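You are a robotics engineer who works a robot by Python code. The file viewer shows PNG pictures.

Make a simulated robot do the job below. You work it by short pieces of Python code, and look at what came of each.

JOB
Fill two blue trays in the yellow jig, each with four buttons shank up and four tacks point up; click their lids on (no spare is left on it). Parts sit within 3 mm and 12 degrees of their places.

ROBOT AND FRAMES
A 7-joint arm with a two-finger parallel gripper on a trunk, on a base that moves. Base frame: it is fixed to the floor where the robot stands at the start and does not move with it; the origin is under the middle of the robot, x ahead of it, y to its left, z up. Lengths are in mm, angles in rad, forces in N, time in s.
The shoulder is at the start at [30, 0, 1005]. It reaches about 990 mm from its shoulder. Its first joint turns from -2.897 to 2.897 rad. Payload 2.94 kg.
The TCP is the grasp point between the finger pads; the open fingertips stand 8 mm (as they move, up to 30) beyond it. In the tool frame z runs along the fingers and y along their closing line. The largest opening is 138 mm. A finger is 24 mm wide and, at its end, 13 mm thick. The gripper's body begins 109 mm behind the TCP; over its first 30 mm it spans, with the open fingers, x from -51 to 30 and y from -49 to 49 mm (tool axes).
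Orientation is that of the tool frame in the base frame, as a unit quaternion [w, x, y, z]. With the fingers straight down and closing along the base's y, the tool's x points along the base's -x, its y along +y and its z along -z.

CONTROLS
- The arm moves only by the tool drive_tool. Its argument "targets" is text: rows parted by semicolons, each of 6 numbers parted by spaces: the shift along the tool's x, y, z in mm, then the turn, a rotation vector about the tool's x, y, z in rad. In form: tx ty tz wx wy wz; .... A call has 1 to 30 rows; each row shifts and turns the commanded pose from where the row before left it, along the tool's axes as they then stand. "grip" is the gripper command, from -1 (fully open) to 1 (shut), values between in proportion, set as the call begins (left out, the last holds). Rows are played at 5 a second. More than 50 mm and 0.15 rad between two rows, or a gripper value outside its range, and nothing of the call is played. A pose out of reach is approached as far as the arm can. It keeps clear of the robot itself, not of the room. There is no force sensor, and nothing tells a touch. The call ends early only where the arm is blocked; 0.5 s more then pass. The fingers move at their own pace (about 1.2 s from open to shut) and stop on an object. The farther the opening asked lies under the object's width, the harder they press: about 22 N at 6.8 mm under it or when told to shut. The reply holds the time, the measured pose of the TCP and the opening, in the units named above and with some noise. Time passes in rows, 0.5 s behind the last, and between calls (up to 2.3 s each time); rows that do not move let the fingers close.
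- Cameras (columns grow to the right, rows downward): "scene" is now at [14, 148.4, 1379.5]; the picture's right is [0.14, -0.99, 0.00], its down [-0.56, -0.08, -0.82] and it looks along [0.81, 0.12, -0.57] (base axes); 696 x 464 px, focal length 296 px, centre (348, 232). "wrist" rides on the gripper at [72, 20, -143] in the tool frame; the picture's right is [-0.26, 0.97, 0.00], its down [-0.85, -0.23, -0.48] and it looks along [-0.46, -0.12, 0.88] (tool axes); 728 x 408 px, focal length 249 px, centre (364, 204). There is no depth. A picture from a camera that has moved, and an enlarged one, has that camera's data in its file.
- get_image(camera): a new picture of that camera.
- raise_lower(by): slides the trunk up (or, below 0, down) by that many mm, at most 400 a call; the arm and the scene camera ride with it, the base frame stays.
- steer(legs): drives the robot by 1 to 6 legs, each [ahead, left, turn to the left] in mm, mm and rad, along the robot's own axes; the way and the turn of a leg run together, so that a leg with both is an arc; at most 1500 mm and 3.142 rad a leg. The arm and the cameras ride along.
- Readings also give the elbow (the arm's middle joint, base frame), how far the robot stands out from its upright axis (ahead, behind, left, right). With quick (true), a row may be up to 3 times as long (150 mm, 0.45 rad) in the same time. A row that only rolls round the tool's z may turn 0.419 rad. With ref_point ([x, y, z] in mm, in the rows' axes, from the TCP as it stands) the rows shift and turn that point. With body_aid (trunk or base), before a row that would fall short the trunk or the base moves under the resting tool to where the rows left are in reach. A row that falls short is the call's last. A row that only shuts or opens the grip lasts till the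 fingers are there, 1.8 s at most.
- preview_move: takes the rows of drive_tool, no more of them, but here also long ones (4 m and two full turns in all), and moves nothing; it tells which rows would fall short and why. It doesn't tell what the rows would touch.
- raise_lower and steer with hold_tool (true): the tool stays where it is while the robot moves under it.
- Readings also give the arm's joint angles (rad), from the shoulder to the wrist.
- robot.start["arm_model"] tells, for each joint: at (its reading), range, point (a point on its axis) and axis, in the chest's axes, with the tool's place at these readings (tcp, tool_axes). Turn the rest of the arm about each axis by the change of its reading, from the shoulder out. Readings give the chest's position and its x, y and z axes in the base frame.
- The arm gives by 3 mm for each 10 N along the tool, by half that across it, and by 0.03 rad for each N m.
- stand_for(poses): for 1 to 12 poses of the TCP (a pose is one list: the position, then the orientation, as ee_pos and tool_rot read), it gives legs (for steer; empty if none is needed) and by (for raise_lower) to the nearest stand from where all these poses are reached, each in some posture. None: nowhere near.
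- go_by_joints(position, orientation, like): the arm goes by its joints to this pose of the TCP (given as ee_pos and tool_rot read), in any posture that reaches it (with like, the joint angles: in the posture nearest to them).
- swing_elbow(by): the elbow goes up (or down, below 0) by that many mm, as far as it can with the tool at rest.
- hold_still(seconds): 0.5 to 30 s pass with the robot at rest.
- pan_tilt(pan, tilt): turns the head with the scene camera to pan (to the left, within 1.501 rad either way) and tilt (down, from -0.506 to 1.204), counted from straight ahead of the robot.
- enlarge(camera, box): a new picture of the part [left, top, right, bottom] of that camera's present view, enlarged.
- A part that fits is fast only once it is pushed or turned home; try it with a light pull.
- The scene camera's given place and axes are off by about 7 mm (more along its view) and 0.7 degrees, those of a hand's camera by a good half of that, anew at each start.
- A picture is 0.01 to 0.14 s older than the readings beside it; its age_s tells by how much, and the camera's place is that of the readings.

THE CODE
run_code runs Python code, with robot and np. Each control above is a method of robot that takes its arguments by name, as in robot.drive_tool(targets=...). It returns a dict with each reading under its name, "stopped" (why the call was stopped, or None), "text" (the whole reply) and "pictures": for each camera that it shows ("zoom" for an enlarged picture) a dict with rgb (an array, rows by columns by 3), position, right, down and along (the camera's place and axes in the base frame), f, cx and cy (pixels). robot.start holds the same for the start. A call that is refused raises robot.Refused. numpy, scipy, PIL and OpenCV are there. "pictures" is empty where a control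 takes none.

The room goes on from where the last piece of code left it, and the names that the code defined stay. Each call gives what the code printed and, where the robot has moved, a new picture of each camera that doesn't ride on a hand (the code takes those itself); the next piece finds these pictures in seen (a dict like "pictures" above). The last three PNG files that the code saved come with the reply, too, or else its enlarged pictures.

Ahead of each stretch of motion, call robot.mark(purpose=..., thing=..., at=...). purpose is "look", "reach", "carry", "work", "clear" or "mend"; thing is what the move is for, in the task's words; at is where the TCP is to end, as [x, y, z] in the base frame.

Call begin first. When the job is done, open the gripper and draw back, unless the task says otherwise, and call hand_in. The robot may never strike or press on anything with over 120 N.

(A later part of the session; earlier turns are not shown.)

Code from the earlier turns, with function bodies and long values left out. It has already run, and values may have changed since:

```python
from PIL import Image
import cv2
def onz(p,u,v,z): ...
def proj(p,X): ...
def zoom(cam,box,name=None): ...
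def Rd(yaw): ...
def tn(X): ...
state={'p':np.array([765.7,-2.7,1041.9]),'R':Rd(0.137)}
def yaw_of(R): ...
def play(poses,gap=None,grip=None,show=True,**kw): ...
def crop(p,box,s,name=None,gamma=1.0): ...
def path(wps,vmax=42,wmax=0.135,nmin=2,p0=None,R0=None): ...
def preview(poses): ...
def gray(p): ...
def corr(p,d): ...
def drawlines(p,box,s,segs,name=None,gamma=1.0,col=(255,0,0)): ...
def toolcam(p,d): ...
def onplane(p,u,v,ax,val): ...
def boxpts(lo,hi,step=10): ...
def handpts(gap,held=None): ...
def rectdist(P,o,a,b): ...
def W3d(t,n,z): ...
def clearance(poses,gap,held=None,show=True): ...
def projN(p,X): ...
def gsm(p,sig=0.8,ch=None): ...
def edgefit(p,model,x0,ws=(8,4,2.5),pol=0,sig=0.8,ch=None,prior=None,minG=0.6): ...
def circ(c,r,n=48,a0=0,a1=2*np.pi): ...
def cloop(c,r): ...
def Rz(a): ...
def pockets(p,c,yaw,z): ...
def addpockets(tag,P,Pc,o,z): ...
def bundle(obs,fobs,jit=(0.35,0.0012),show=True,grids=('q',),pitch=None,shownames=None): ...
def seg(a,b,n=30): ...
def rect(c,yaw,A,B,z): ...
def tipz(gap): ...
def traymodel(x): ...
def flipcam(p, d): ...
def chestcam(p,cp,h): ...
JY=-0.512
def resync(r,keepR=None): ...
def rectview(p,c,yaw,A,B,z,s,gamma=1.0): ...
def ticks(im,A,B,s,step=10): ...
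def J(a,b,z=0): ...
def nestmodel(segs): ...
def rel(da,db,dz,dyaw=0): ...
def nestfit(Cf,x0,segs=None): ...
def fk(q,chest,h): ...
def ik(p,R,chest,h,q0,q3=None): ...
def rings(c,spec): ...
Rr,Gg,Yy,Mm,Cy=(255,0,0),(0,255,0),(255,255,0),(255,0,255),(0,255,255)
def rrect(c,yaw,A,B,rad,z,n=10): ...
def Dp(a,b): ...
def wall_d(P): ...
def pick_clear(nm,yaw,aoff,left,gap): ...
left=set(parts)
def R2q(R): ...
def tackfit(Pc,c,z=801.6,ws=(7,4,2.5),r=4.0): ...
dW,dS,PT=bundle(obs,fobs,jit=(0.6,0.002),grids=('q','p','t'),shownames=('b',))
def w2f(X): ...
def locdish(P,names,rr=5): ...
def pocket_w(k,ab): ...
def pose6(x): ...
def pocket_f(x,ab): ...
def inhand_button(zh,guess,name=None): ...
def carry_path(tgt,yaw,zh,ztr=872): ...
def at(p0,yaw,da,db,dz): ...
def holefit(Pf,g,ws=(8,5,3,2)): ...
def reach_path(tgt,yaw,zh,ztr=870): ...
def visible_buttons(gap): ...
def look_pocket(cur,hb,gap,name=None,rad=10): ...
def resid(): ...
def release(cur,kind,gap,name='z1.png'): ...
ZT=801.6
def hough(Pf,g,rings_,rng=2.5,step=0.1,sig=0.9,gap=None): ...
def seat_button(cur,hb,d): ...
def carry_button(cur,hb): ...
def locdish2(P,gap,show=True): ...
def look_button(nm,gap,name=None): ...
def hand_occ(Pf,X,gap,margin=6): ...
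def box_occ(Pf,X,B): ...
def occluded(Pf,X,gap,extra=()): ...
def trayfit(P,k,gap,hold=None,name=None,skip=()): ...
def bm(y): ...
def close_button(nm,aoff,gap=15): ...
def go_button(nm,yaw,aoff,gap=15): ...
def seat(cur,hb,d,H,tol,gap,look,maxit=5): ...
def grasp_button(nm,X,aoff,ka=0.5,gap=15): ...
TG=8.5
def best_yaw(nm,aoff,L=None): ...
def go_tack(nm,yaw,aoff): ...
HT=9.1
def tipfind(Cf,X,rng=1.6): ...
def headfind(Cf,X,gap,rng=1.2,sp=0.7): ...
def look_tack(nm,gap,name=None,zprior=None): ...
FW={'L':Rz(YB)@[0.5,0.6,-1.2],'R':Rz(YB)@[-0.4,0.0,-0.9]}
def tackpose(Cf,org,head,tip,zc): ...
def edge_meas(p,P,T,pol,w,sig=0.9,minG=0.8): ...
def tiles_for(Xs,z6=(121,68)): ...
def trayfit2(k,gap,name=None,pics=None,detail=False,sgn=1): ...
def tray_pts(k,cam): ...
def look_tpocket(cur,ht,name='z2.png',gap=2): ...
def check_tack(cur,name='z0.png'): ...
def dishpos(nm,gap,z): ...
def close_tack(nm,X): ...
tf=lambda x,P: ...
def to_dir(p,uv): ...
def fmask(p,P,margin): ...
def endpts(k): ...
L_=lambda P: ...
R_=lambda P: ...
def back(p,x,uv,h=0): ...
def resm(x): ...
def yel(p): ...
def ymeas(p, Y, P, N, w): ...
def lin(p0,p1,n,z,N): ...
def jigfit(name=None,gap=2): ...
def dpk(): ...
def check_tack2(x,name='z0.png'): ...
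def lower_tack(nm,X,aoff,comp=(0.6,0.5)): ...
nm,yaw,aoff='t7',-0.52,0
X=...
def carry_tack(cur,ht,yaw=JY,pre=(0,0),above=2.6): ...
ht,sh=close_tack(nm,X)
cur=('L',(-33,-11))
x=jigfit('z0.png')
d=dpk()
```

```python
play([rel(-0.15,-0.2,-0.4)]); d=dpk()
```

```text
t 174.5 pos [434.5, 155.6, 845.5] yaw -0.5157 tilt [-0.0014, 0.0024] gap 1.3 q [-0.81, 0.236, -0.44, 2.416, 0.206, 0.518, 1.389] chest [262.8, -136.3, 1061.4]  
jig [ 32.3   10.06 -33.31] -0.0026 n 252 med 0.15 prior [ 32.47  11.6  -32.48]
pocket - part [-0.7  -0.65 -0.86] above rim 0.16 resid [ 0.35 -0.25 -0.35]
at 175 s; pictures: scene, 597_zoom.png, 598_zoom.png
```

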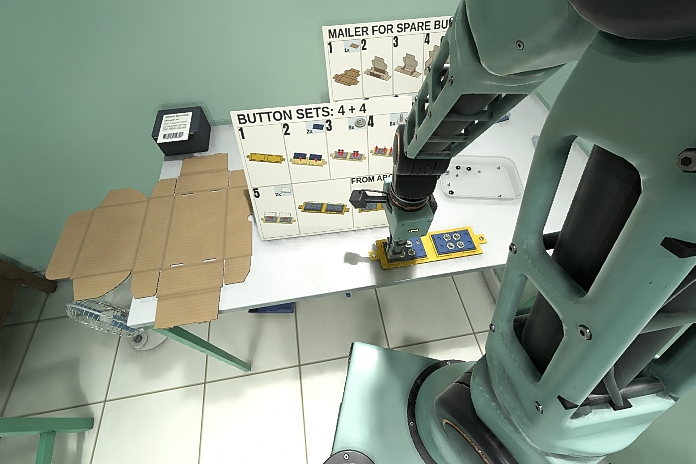

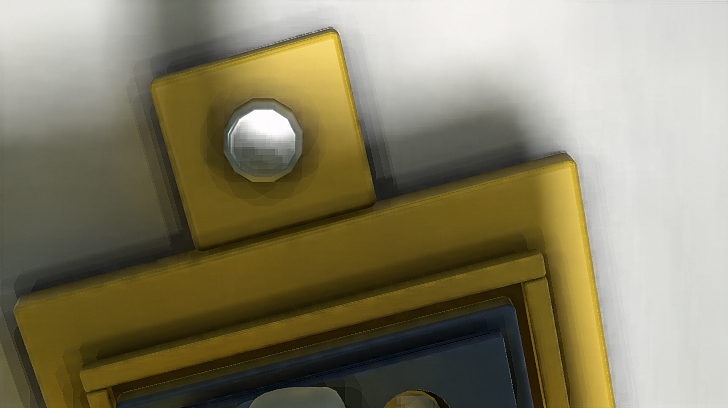

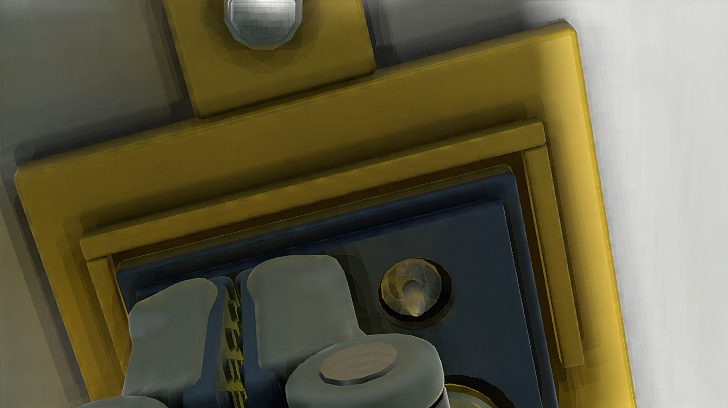

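```python
play([rel(-0.3,-0.25,-0.35)]); d=dpk()
```

```text
t 174.9 pos [433.6, 156.2, 844.7] yaw -0.5157 tilt [-0.0014, 0.0024] gap 1.3 q [-0.812, 0.237, -0.438, 2.419, 0.208, 0.515, 1.393] chest [262.7, -136.2, 1061.4]  
jig [ 33.39  10.86 -32.33] -0.0023 n 252 med 0.17 prior [ 33.16  11.69 -31.9 ]
pocket - part [0.4  0.14 0.12] above rim -0.82 resid [-0.43  0.08 -0.8 ]
at 175 s; pictures: scene, 601_zoom.png, 602_zoom.png
```

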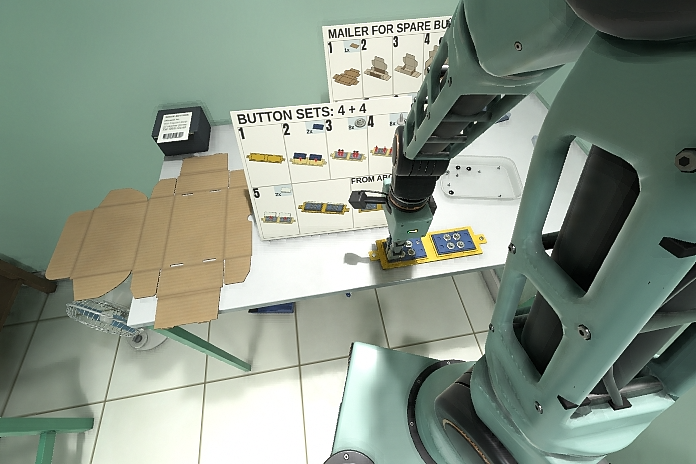

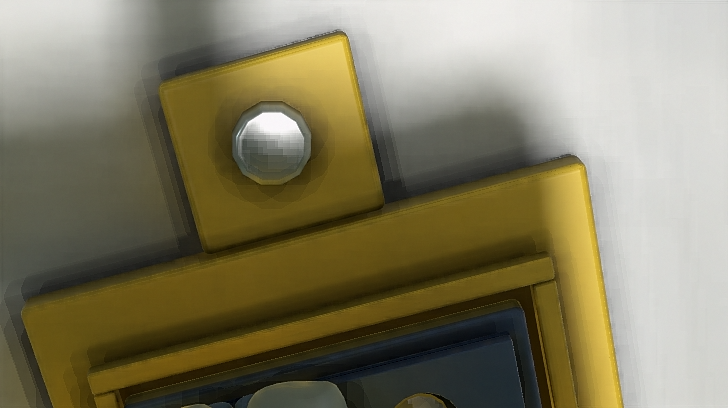

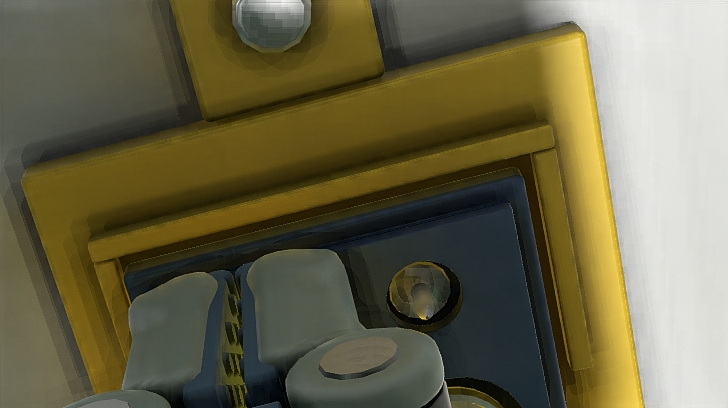

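```python
release(cur,'t',TG,None); check_tack2(jigfit(None,TG))
```

```text
t 175.6 pos [433.6, 156.1, 844.7] yaw -0.5157 tilt [-0.0014, 0.0024] gap 8.0 q [-0.812, 0.237, -0.438, 2.419, 0.208, 0.515, 1.393] chest [262.8, -136.3, 1061.4]  
jig [ 33.47  10.88 -32.19] -0.003 n 245 med 0.12 prior [ 33.13  11.73 -31.9 ]
tack - pocket [ 0.68 -0.04 -1.3 ] score 0.93
at 176 s; pictures: scene, z0.png
```

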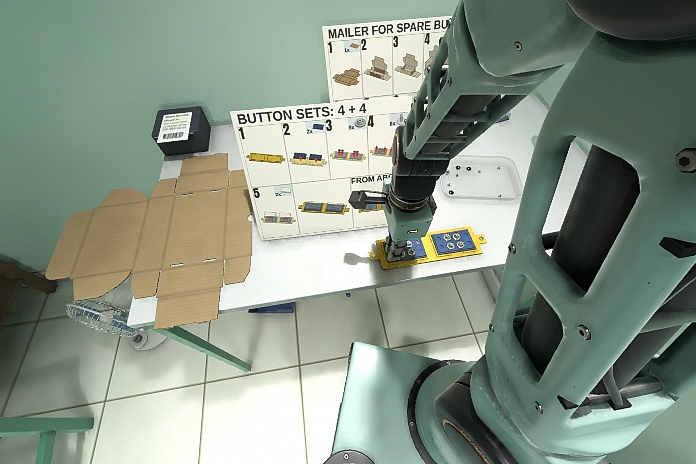

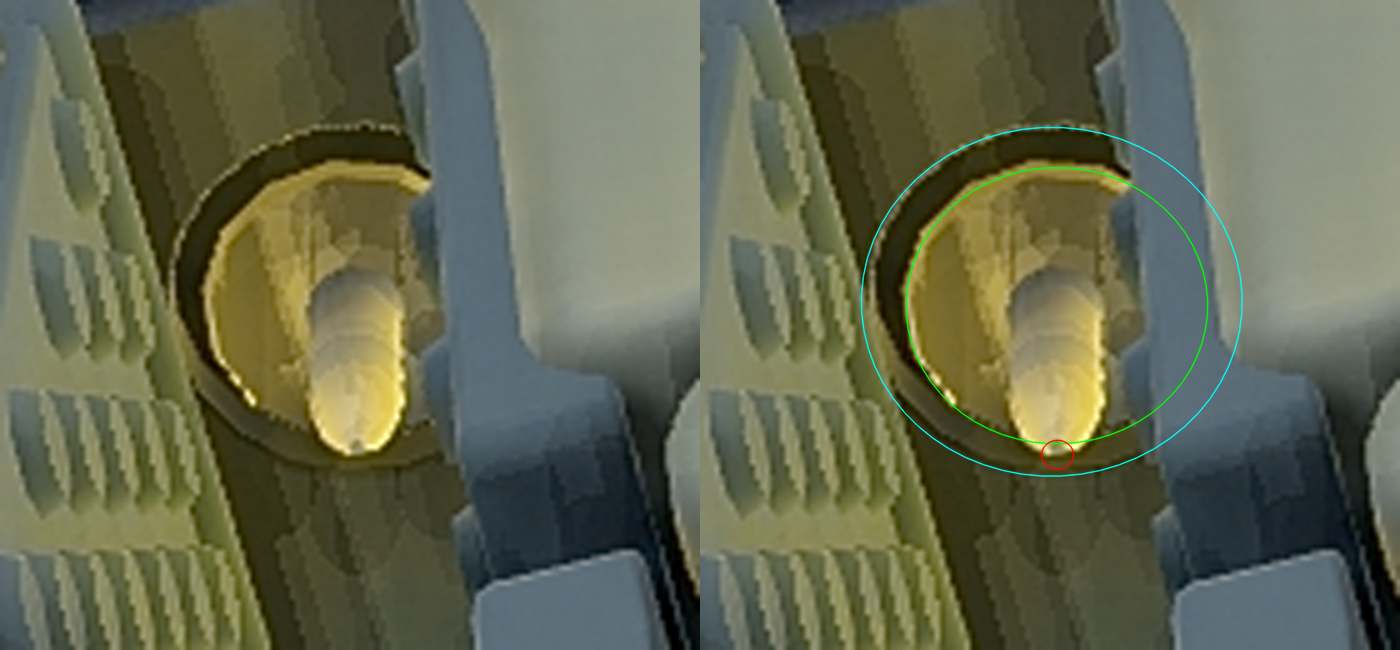

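```python
nm,yaw,aoff='t3',0.44,-4
for yy,ao in[(0.44,-4),(0.3,-4),(0.1,-4),(-0.1,-4),(-0.3,-4),(-0.52,-4),(0.44,0),(-0.52,0)]: print(yy,ao,pick_clear(nm,yy,ao,left,TG))
ps=go_tack(nm,yaw,aoff); play(ps)
X,sc=look_tack(nm,TG,'z0.png')
if sc>0.6 and abs(X[1])<3 and abs(X[0]-aoff)<3: X,sc=lower_tack(nm,X,aoff,comp=(0.2,0.2))
```

```text
0.44 -4 (np.float64(6.00884861290734), 'k3')
0.3 -4 (np.float64(4.92876535311822), 'k3')
0.1 -4 (np.float64(2.4520567592861235), 'k3')
-0.1 -4 (np.float64(-0.5256200540660574), 'k3')
-0.3 -4 (np.float64(-0.24526464496076272), 'k3')
-0.52 -4 (np.float64(2.8306266199525867), 'k3')
0.44 0 (np.float64(8.30186910875883), 'b1')
-0.52 0 (np.float64(2.8306266199525583), 'k3')
clear (np.float64(6.00884861290734), 'k3')
{'card1': (50, 3, [16.0, 40.0, 5.0])}
13 rows: every row is in reach
t 178.6 pos [743.8, 223.6, 845.8] yaw 0.4356 tilt [-0.002, -0.0004] gap 8.0 q [-0.152, 0.771, -0.283, 1.464, 0.244, 0.939, 0.042] chest [262.7, -136.3, 1061.5]  
locdish [0.22 0.34 1.16] sdz 0.62 [0.0001, 0.0, 0.0012] {'b1': [-0.1, -0.1], 't1': [-0.1, -0.0], 't2': [0.8, 0.4]}
t3 at [ -4.53   0.49 -43.14] score 0.81 pred [ -4.61   0.53 -43.14] true-cmd (tool) [-0.01 -0.66 -1.26] resid [ 0.58 -0.72 -0.2 ]
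t 179.7 pos [742.1, 223.7, 834.9] yaw 0.4356 tilt [-0.0024, 0.0015] gap 8.0 q [-0.152, 0.785, -0.278, 1.475, 0.248, 0.916, 0.04] chest [262.8, -136.3, 1061.5]  
locdish [0.67 0.25 1.2 ] sdz 0.59 [0.0001, -0.0002, 0.0022] {'b1': [-0.1, 0.0], 't1': [-0.2, -0.5], 't2': [0.9, 0.0]}
t3 at [ -3.04  -0.51 -32.51] score 0.81 pred [ -3.16  -0.39 -32.51] true-cmd (tool) [-1.33 -0.42 -0.85] resid [-0.75 -0.66 -0.06]
at 180 s; pictures: scene, z0.png, z1.png
```

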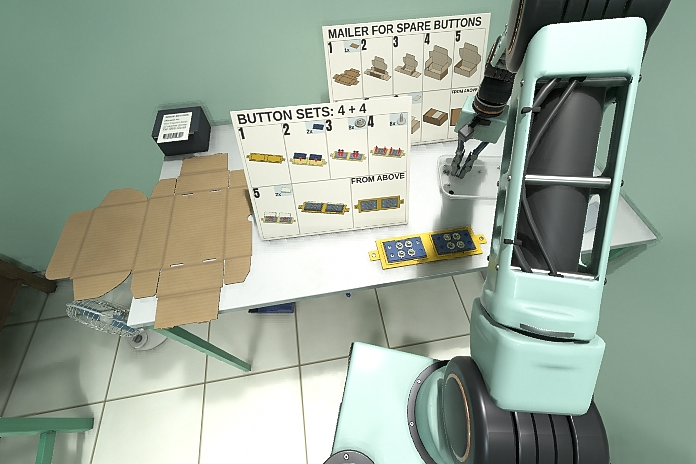

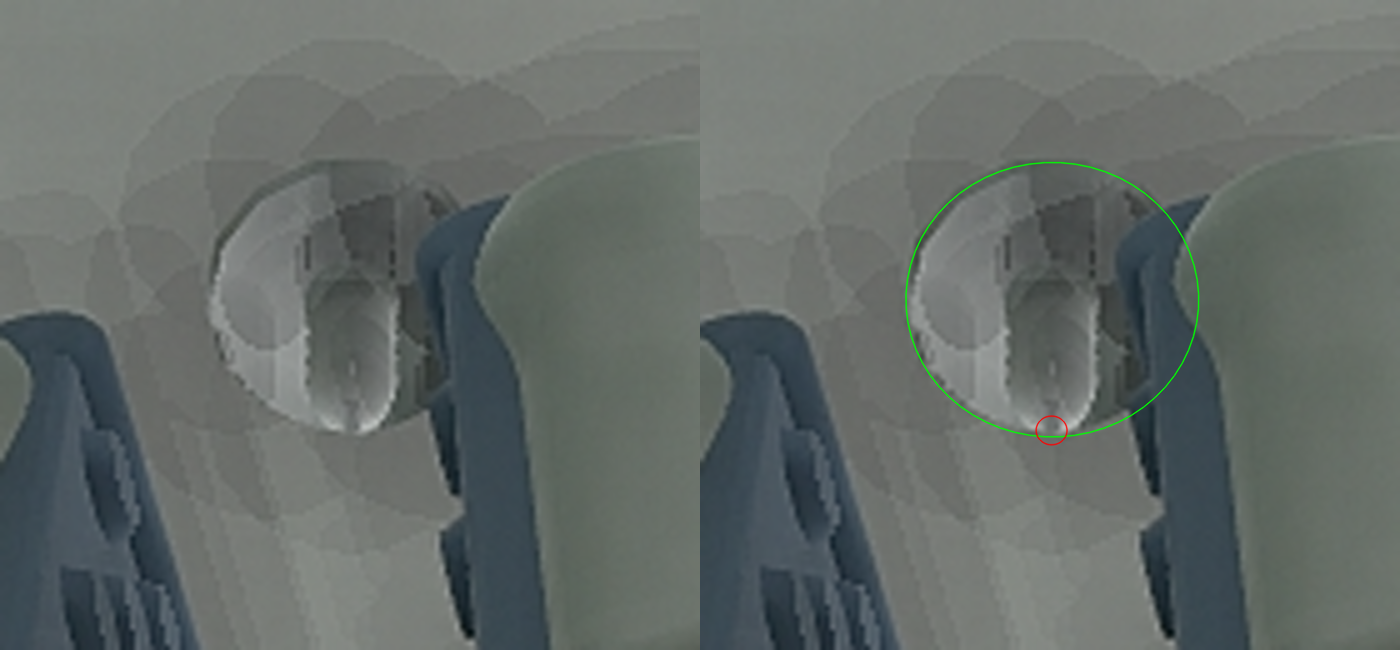

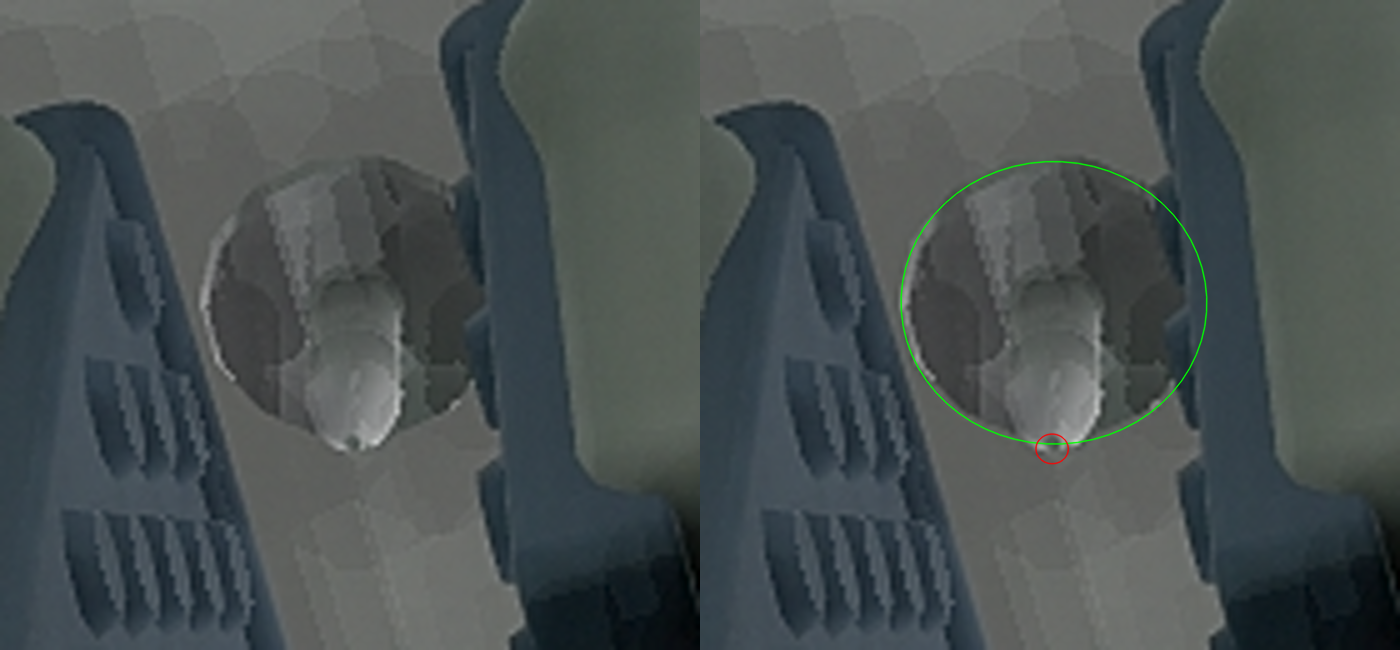

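```python
def carry_tack(cur,ht,yaw=JY,off=(1.5,1.4,3.2)):
    tgt=pocket_w(*cur)-Rz(yaw)@np.r_[ht[:2],0]-FW[cur[0]]; tgt[2]=tgt[2]-ht[2]+0.7
    O=lambda a,b,z:tgt+Rz(yaw)@np.array([a,b,z],float)
    p0=state['p']; y0=yaw_of(state['R']); dd=tgt[:2]-p0[:2]; u=dd/np.linalg.norm(dd); ztr=872
    wps=[(np.r_[p0[:2]+0.5*u,p0[2]+16],Rd(y0)),(np.r_[p0[:2]+16*u,ztr-6],Rd(y0+0.03*(yaw-y0)))]
    if tn(tgt)[0]<400: wps.append((np.r_[J(25,22)[:2],ztr+2],Rd(y0+0.72*(yaw-y0))))
    else: wps.append((np.r_[p0[:2]+dd/2,ztr+4],Rd(y0+0.55*(yaw-y0))))
    wps+=[(O(off[0]+9,off[1]+8,off[2]+17),Rd(yaw)),(O(off[0]+3,off[1]+2.8,off[2]+7),Rd(yaw))]
    ps=path(wps,vmax=42)+[(O(off[0]+1,off[1]+0.9,off[2]+2.3),Rd(yaw)),(O(*off),Rd(yaw))]
    cl=clearance(ps,2); t=preview(ps)
    assert 'every row' in t and min([v[0] for v in cl.values()]+[99])>15
    robot.mark(purpose='carry',thing='tack to the %s tray'%{'L':'left','R':'right'}[cur[0]],at=[float(v) for v in tgt])
    play(ps)
print(FW)
ht,sh=close_tack(nm,X); ht[0]+=0.5*sh[0]
cur=('L',(33,-11))
carry_tack(cur,ht)
d=look_tpocket(cur,ht,'z0.png')
```

```text
{'L': array([ 0.32,  0.71, -1.2 ]), 'R': array([-0.39, -0.11, -0.9 ])}
locdish [0.66 0.25 1.21] sdz 0.59 [0.0001, -0.0002, 0.0021] {'b1': [-0.1, 0.0], 't1': [-0.2, -0.5], 't2': [0.9, 0.0]}
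t 180.2 pos [742.2, 223.7, 834.9] yaw 0.4356 tilt [-0.0024, 0.0015] gap 1.0 q [-0.152, 0.785, -0.278, 1.475, 0.248, 0.915, 0.04] chest [262.8, -136.3, 1061.5]  
locdish [0.7  0.25 1.04] sdz 0.60 [0.0, -0.0002, 0.0019] {'b1': [-0.1, 0.1], 't1': [0.0, -0.7], 't2': [1.0, -0.1]}
shift of dish in hand while closing [-0.07  0.03  0.  ]
{'card1': (55, 5, [16.0, 34.0, 3.0])}
12 rows: every row is in reach
t 182.9 pos [497.8, 123.4, 847.9] yaw -0.5113 tilt [-0.0034, 0.0029] gap 1.0 q [-0.663, 0.258, -0.527, 2.388, 0.257, 0.545, 1.117] chest [262.8, -136.2, 1061.3]  
tray [-38.08   8.95 -35.02] -0.0046 inl 479 of 772 med 0.47
pocket - part [-2.06 -2.   -2.51] true-cmd (tool) [ 0.49  1.38 -2.59] resid [ 1.01  1.39 -1.71]
at 183 s; pictures: scene, z0.png
```

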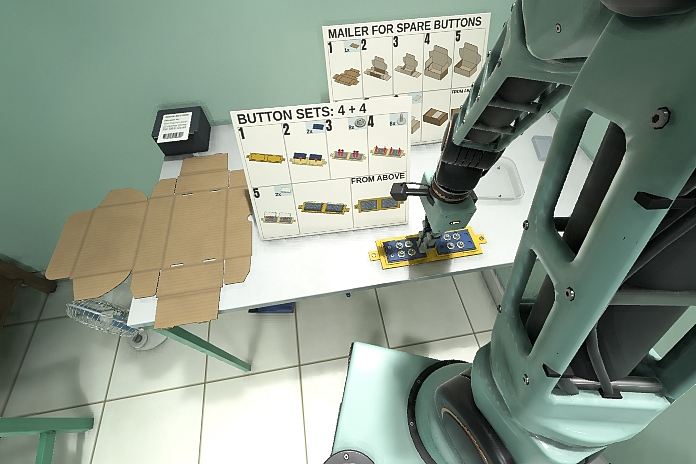

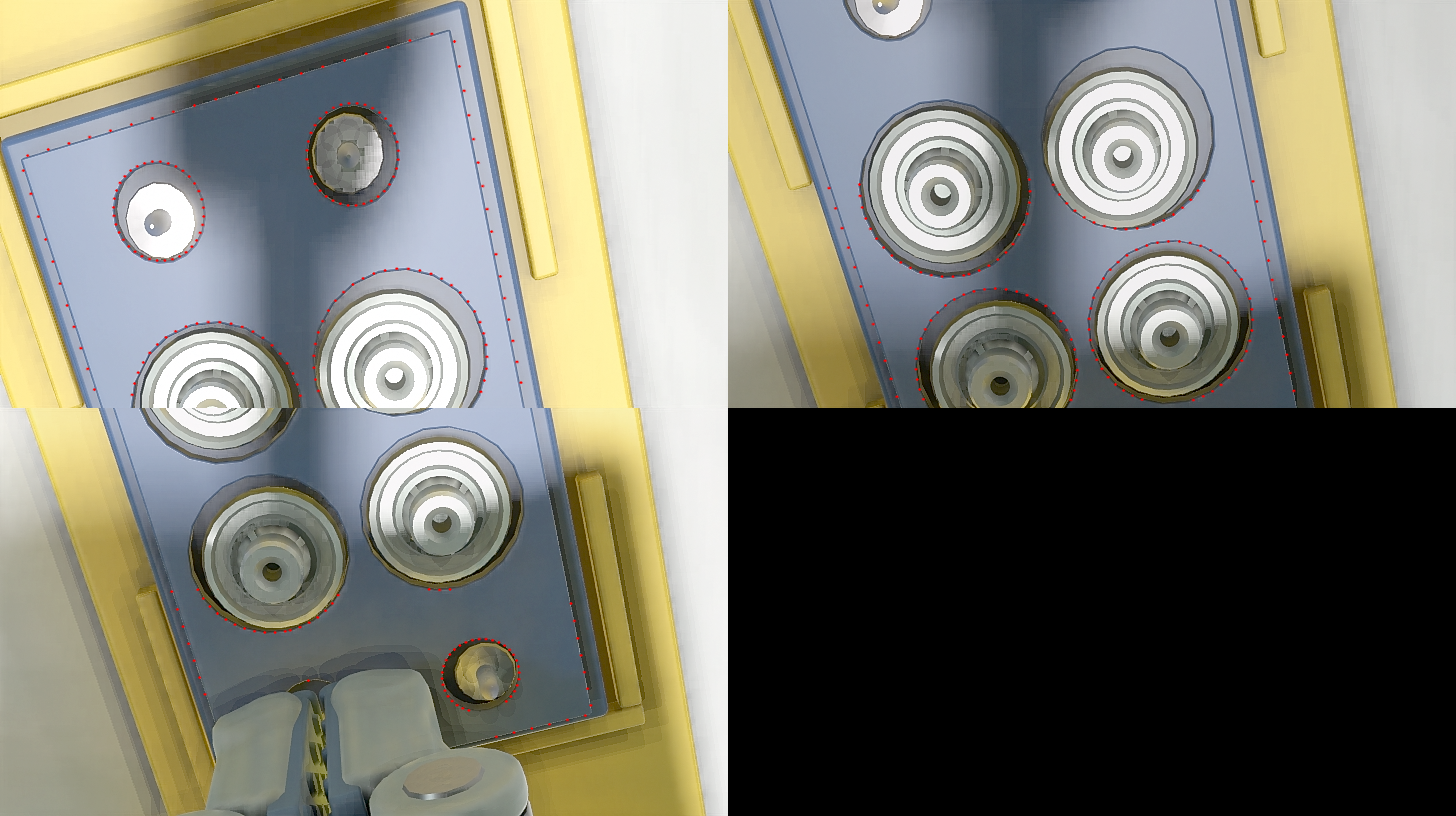

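```python
x=trayfit2('L',2,None,detail=True)
C=zoom('wrist',[304,130,425,198]); Cf=flipcam(C,dW)
cam=Rz(-x[3])@(flipcam(dict(f=1),dW)['position']-x[:3]); Pm,Tm,Po,Id=tray_pts('L',cam)
a=crop(Cf,[0,0,728,408],2,None,0.6).copy()
for (u,v) in projN(Cf,tf(x,Pm))[::2]: cv2.circle(a,(int(round((2*u-.5)*16)),int(round((2*v-.5)*16))),14,(255,0,0),-1,cv2.LINE_AA,4)
Image.fromarray(a).save('z0.png')
```

```text
tray [-38.08   8.95 -35.03] -0.0046 inl 478 of 772 med 0.48
{0: (58, -0.71, 0.72), 1: (55, 0.43, 1.03), 2: (91, -0.12, 0.6), 3: (96, -0.56, 0.56), 4: (95, -0.28, 0.41), 5: (92, -0.5, 0.51), 6: (1, 0.41, 0.41), 7: (58, -0.0, 0.27), 8: (24, 0.0, 0.04), 9: (11, -0.05, 0.05), 10: (26, -0.06, 0.18), 11: (20, -0.42, 0.42)}
at 183 s; pictures: z0.png
```

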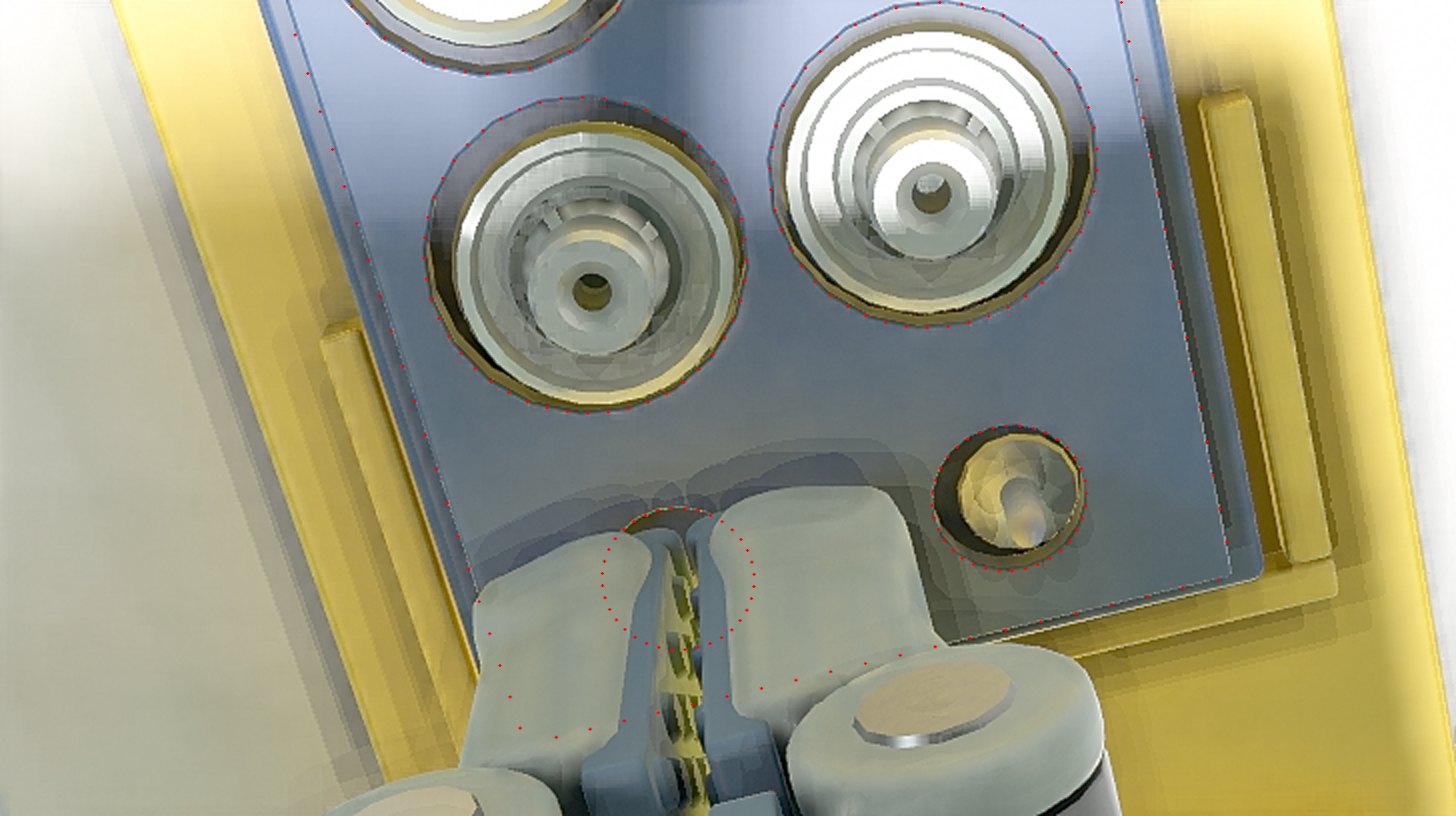

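```python
play([rel(-1.95,-1.9,-1.4)]); d=dpk()
```

```text
t 183.4 pos [494.7, 122.2, 846.1] yaw -0.5094 tilt [-0.0014, 0.0024] gap 1.0 q [-0.663, 0.257, -0.525, 2.395, 0.258, 0.538, 1.115] chest [262.8, -136.3, 1061.3]  
tray [-37.61  10.95 -33.98] -0.0052 inl 478 of 767 med 0.50
pocket - part [-1.59 -0.02 -1.47] above rim 0.77 resid [ 0.85  0.73 -2.11]
at 183 s; pictures: scene, 632_zoom.png, 633_zoom.png, 634_zoom.png
```

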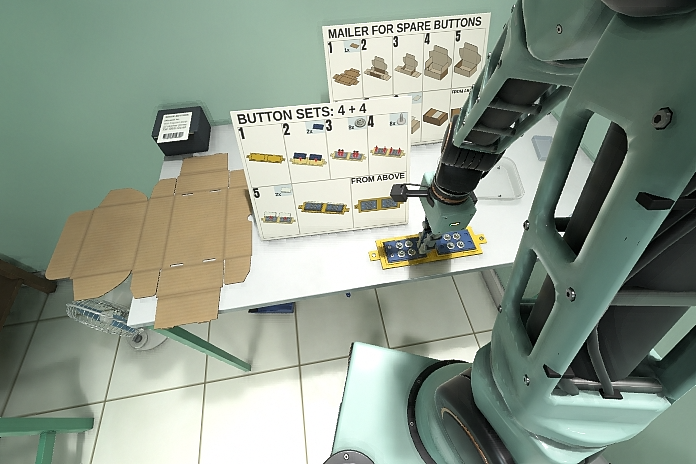

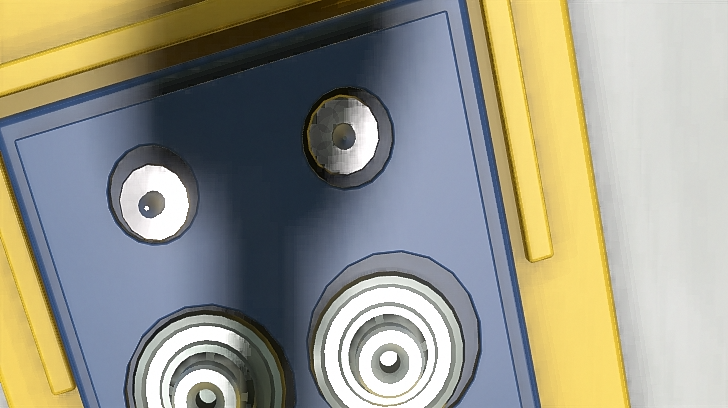

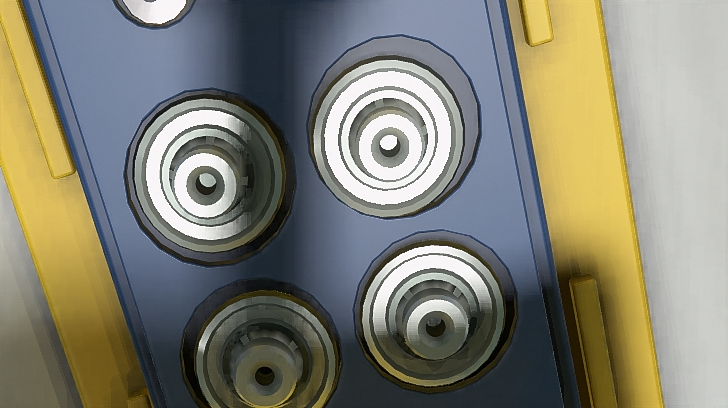

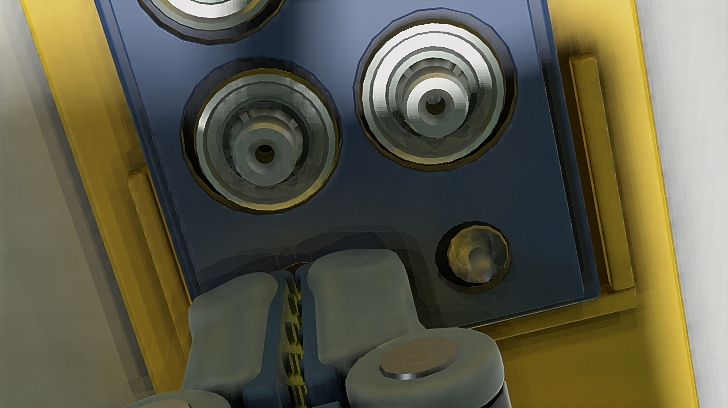

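```python
play([rel(-0.9,-0.05,-0.2)]); d=dpk()
```

```text
t 183.9 pos [494.3, 123.2, 847.1] yaw -0.5094 tilt [-0.0019, 0.0005] gap 1.0 q [-0.67, 0.257, -0.525, 2.395, 0.255, 0.538, 1.124] chest [262.7, -136.2, 1061.3]  
tray [-35.51  10.65 -34.04] -0.006 inl 478 of 766 med 0.48
pocket - part [ 0.5  -0.35 -1.52] above rim 0.82 resid [ 0.91  1.45 -0.91]
at 184 s; pictures: scene, 637_zoom.png, 638_zoom.png, 639_zoom.png
```

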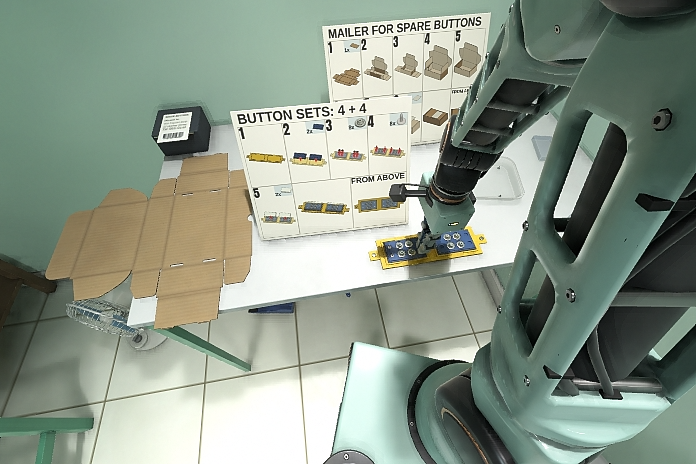

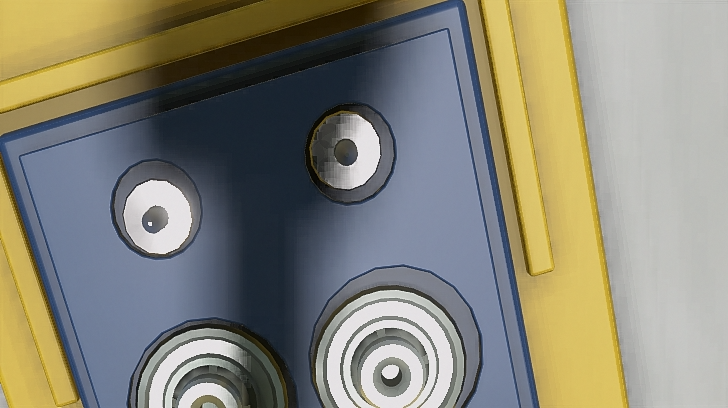

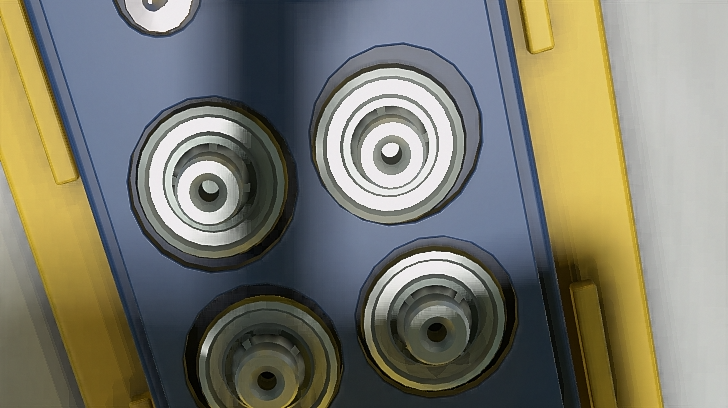

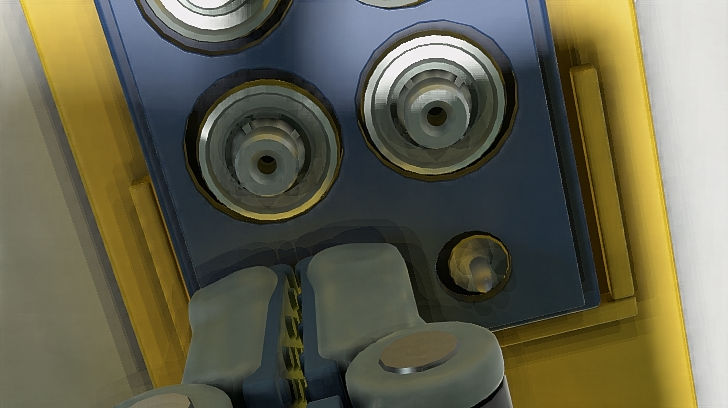

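```python
play([rel(0,0,-1.3)]); d=dpk()
if np.hypot(*d[:2])<0.7 and -d[2]-0.7<0.2:
    release(cur,'t',TG,None); check_tack2(trayfit2(cur[0],TG))
```

```text
t 184.6 pos [494.1, 122.0, 844.5] yaw -0.5113 tilt [-0.0039, 0.001] gap 1.0 q [-0.663, 0.26, -0.522, 2.396, 0.262, 0.532, 1.115] chest [262.9, -136.2, 1061.3]  
tray [-36.48  11.14 -32.5 ] -0.005 inl 475 of 765 med 0.48
pocket - part [-0.46  0.18  0.01] above rim -0.71 resid [ 1.32  0.31 -2.21]
t 185.2 pos [493.4, 122.4, 844.2] yaw -0.5094 tilt [-0.0014, 0.0024] gap 7.8 q [-0.667, 0.258, -0.524, 2.398, 0.26, 0.532, 1.119] chest [262.8, -136.3, 1061.3]  
tray [-35.85  11.57 -32.66] -0.0064 inl 478 of 769 med 0.53
tack - pocket [-0.12 -0.36 -1.3 ] score 0.93
at 185 s; pictures: scene, z0.png
```

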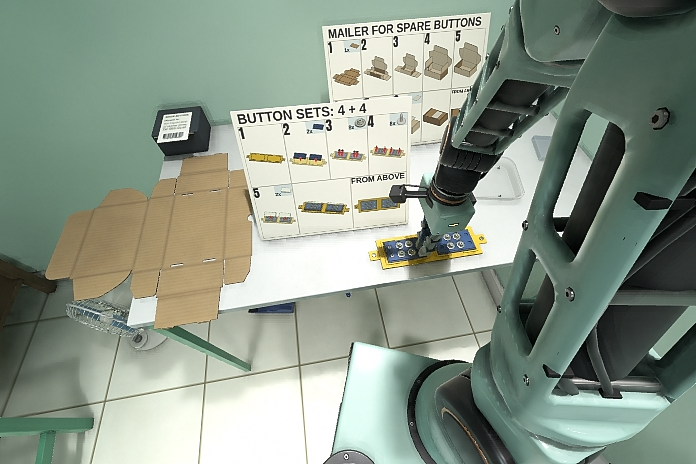

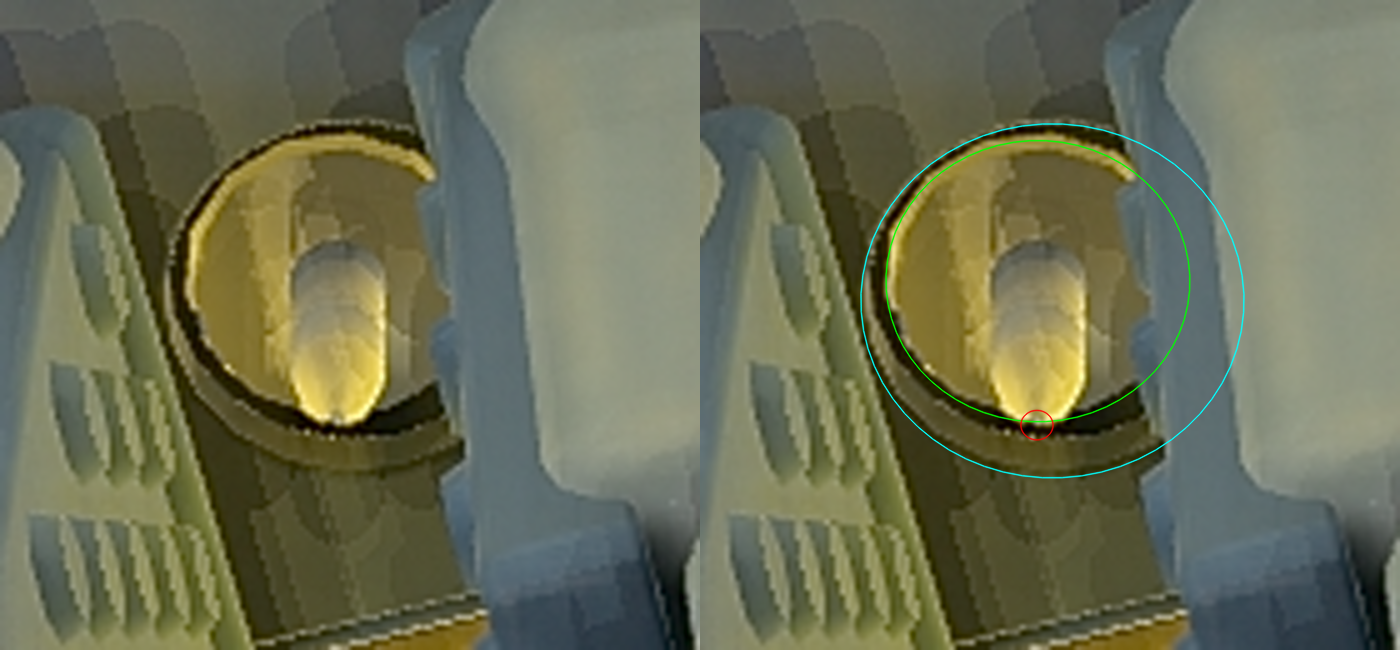

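```python
for n_ in['t5','t8','t2','t9','t1']:
    o=[]
    for ao in(-7,-4,0,4,7):
        c=[(round(float(pick_clear(n_,yy,ao,left,TG)[0]),1),round(float(yy),2),pick_clear(n_,yy,ao,left,TG)[1]) for yy in np.arange(-1.1,1.3,0.06)]
        o.append((ao,max(c)))
    print(n_,o)
nm,yaw,aoff='t5',-0.52,0
ps=go_tack(nm,yaw,aoff); play(ps)
X,sc=look_tack(nm,TG,'z0.png')
if sc>0.6 and abs(X[1])<3 and abs(X[0]-aoff)<3: X,sc=lower_tack(nm,X,aoff,comp=(0.6,0.4))
```

```text
t5 [(-7, (9.9, -0.74, 'wall')), (-4, (9.9, -0.74, 'wall')), (0, (9.3, -0.8, 'k2')), (4, (6.1, -0.98, 'k2')), (7, (9.0, 1.3, 'k2'))]
t8 [(-7, (-7.0, -0.92, 'wall')), (-4, (-6.3, 0.76, 'wall')), (0, (-2.4, 0.76, 'wall')), (4, (0.8, 0.76, 'wall')), (7, (3.3, 0.7, 'wall'))]
t2 [(-7, (1.4, -0.68, 'k1')), (-4, (1.4, -0.68, 'k1')), (0, (1.3, -0.74, 'k1')), (4, (-2.6, -0.74, 'wall')), (7, (-4.0, 0.88, 'wall'))]
t9 [(-7, (3.0, 0.82, 'wall')), (-4, (-0.0, 0.82, 'wall')), (0, (-4.0, 0.82, 'wall')), (4, (-8.0, 0.82, 'wall')), (7, (-9.1, -0.74, 'wall'))]
t1 [(-7, (-9.1, -0.74, 'wall')), (-4, (-9.7, -0.68, 'wall')), (0, (-9.1, 1.18, 'wall')), (4, (-6.2, 1.24, 'wall')), (7, (-4.4, 1.3, 'wall'))]
clear (np.float64(6.16270510922713), 'k2')
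{'card1': (48, 4, [97.0, 43.0, -128.0])}
11 rows: every row is in reach
t 187.6 pos [796.1, 195.3, 845.1] yaw -0.5200 tilt [-0.0024, -0.0014] gap 7.8 q [-0.155, 0.874, -0.468, 1.333, 0.414, 1.033, 0.815] chest [262.8, -136.2, 1061.3]  
t5 at [  1.96  -0.32 -43.95] score 0.81 pred [  0.36  -1.24 -43.95] true-cmd (tool) [-2.29 -0.31 -0.45] resid [-1.39  1.23 -0.9 ]
t 188.5 pos [798.5, 194.4, 834.7] yaw -0.5200 tilt [0.0, 0.0] gap 7.8 q [-0.148, 0.888, -0.461, 1.335, 0.419, 1.014, 0.808] chest [262.8, -136.3, 1061.3]  
t5 at [ -1.44  -1.96 -32.86] score 0.39 pred [ -1.88  -1.6  -32.86] true-cmd (tool) [-0.87  1.03  0.31] resid [-0.83  1.33  0.55]
at 189 s; pictures: scene, z0.png, z1.png
```

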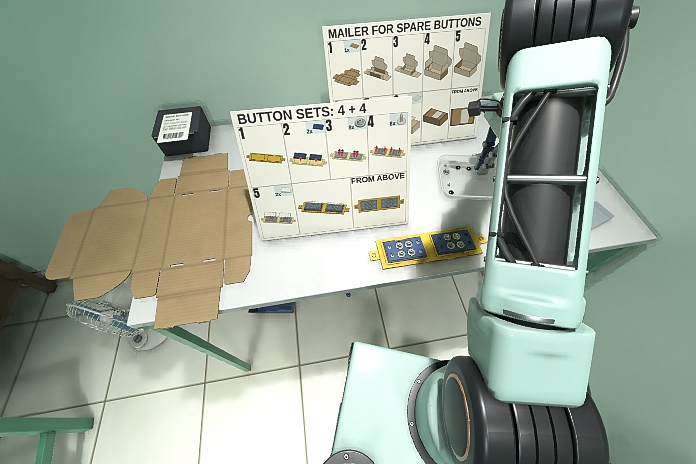

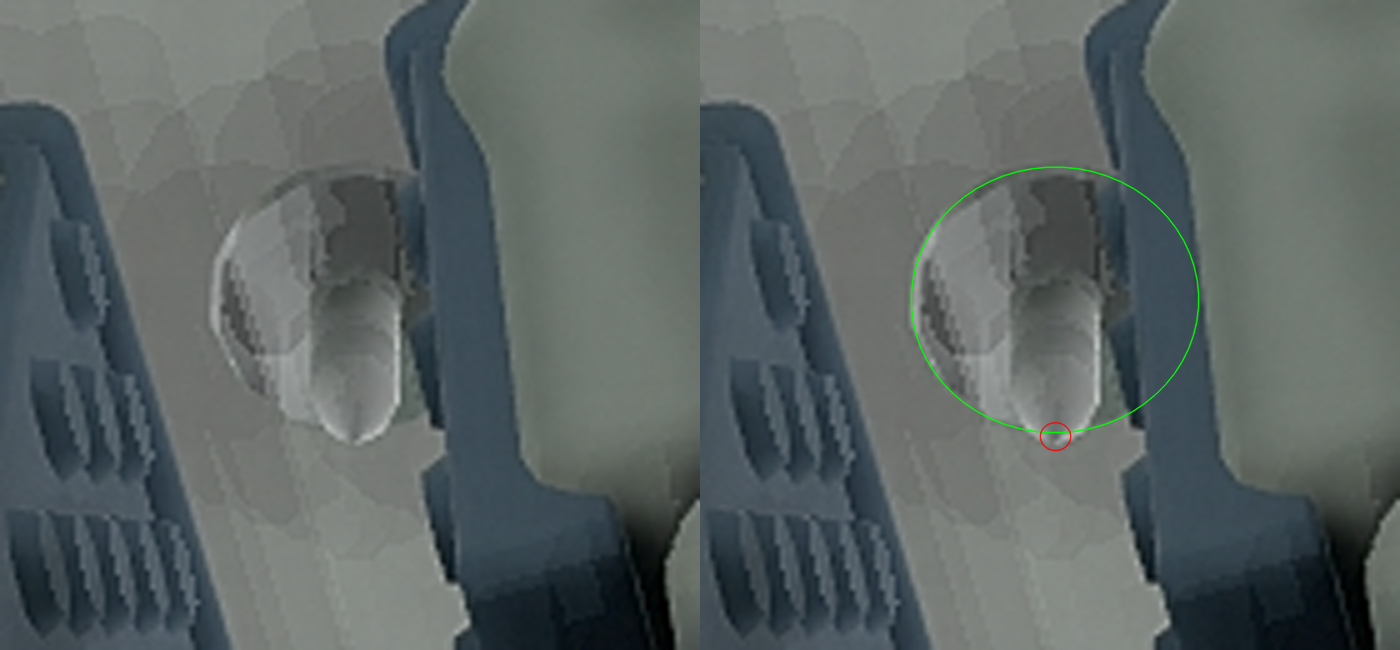

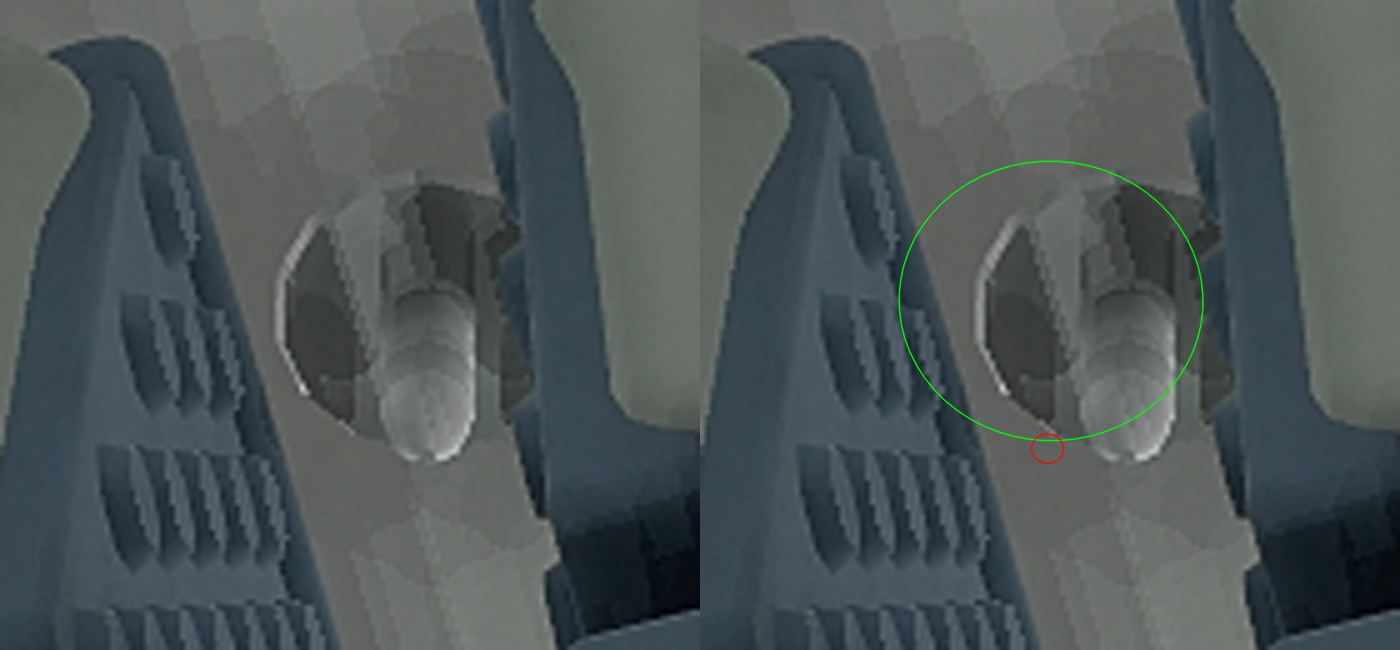

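```python
print(ZT,state['p'],state['m'])
zz=ZT-0.5*(state['p'][2]+state['m'][2])+0.75; print(zz)
C=zoom('wrist',[304,140,425,208]); Cf=flipcam(C,dW)
uv=proj(Cf,X)+[15,3]; X0=onz(Cf,uv[0],uv[1],zz); X,sc=headfind(Cf,X0,TG,1.0); print(X,sc)
uv=proj(Cf,X).astype(int); box=[uv[0]-70,uv[1]-60,uv[0]+70,uv[1]+70]
Image.fromarray(np.hstack([crop(Cf,box,5,None,0.8),drawlines(Cf,box,5,rings(X,[(3.95,X[2],Gg),(0.4,X[2]+HT,Rr)]),gamma=0.8)])).save('z0.png')
zoom('wrist',[243,80,486,216],'z1.png');
```

```text
801.6 [798.56 192.83 834.15] [798.5 194.4 834.7]
-32.075000000000045
[ -0.9   -0.06 -32.08] 0.8120238977079408
at 189 s; pictures: z0.png, z1.png
```

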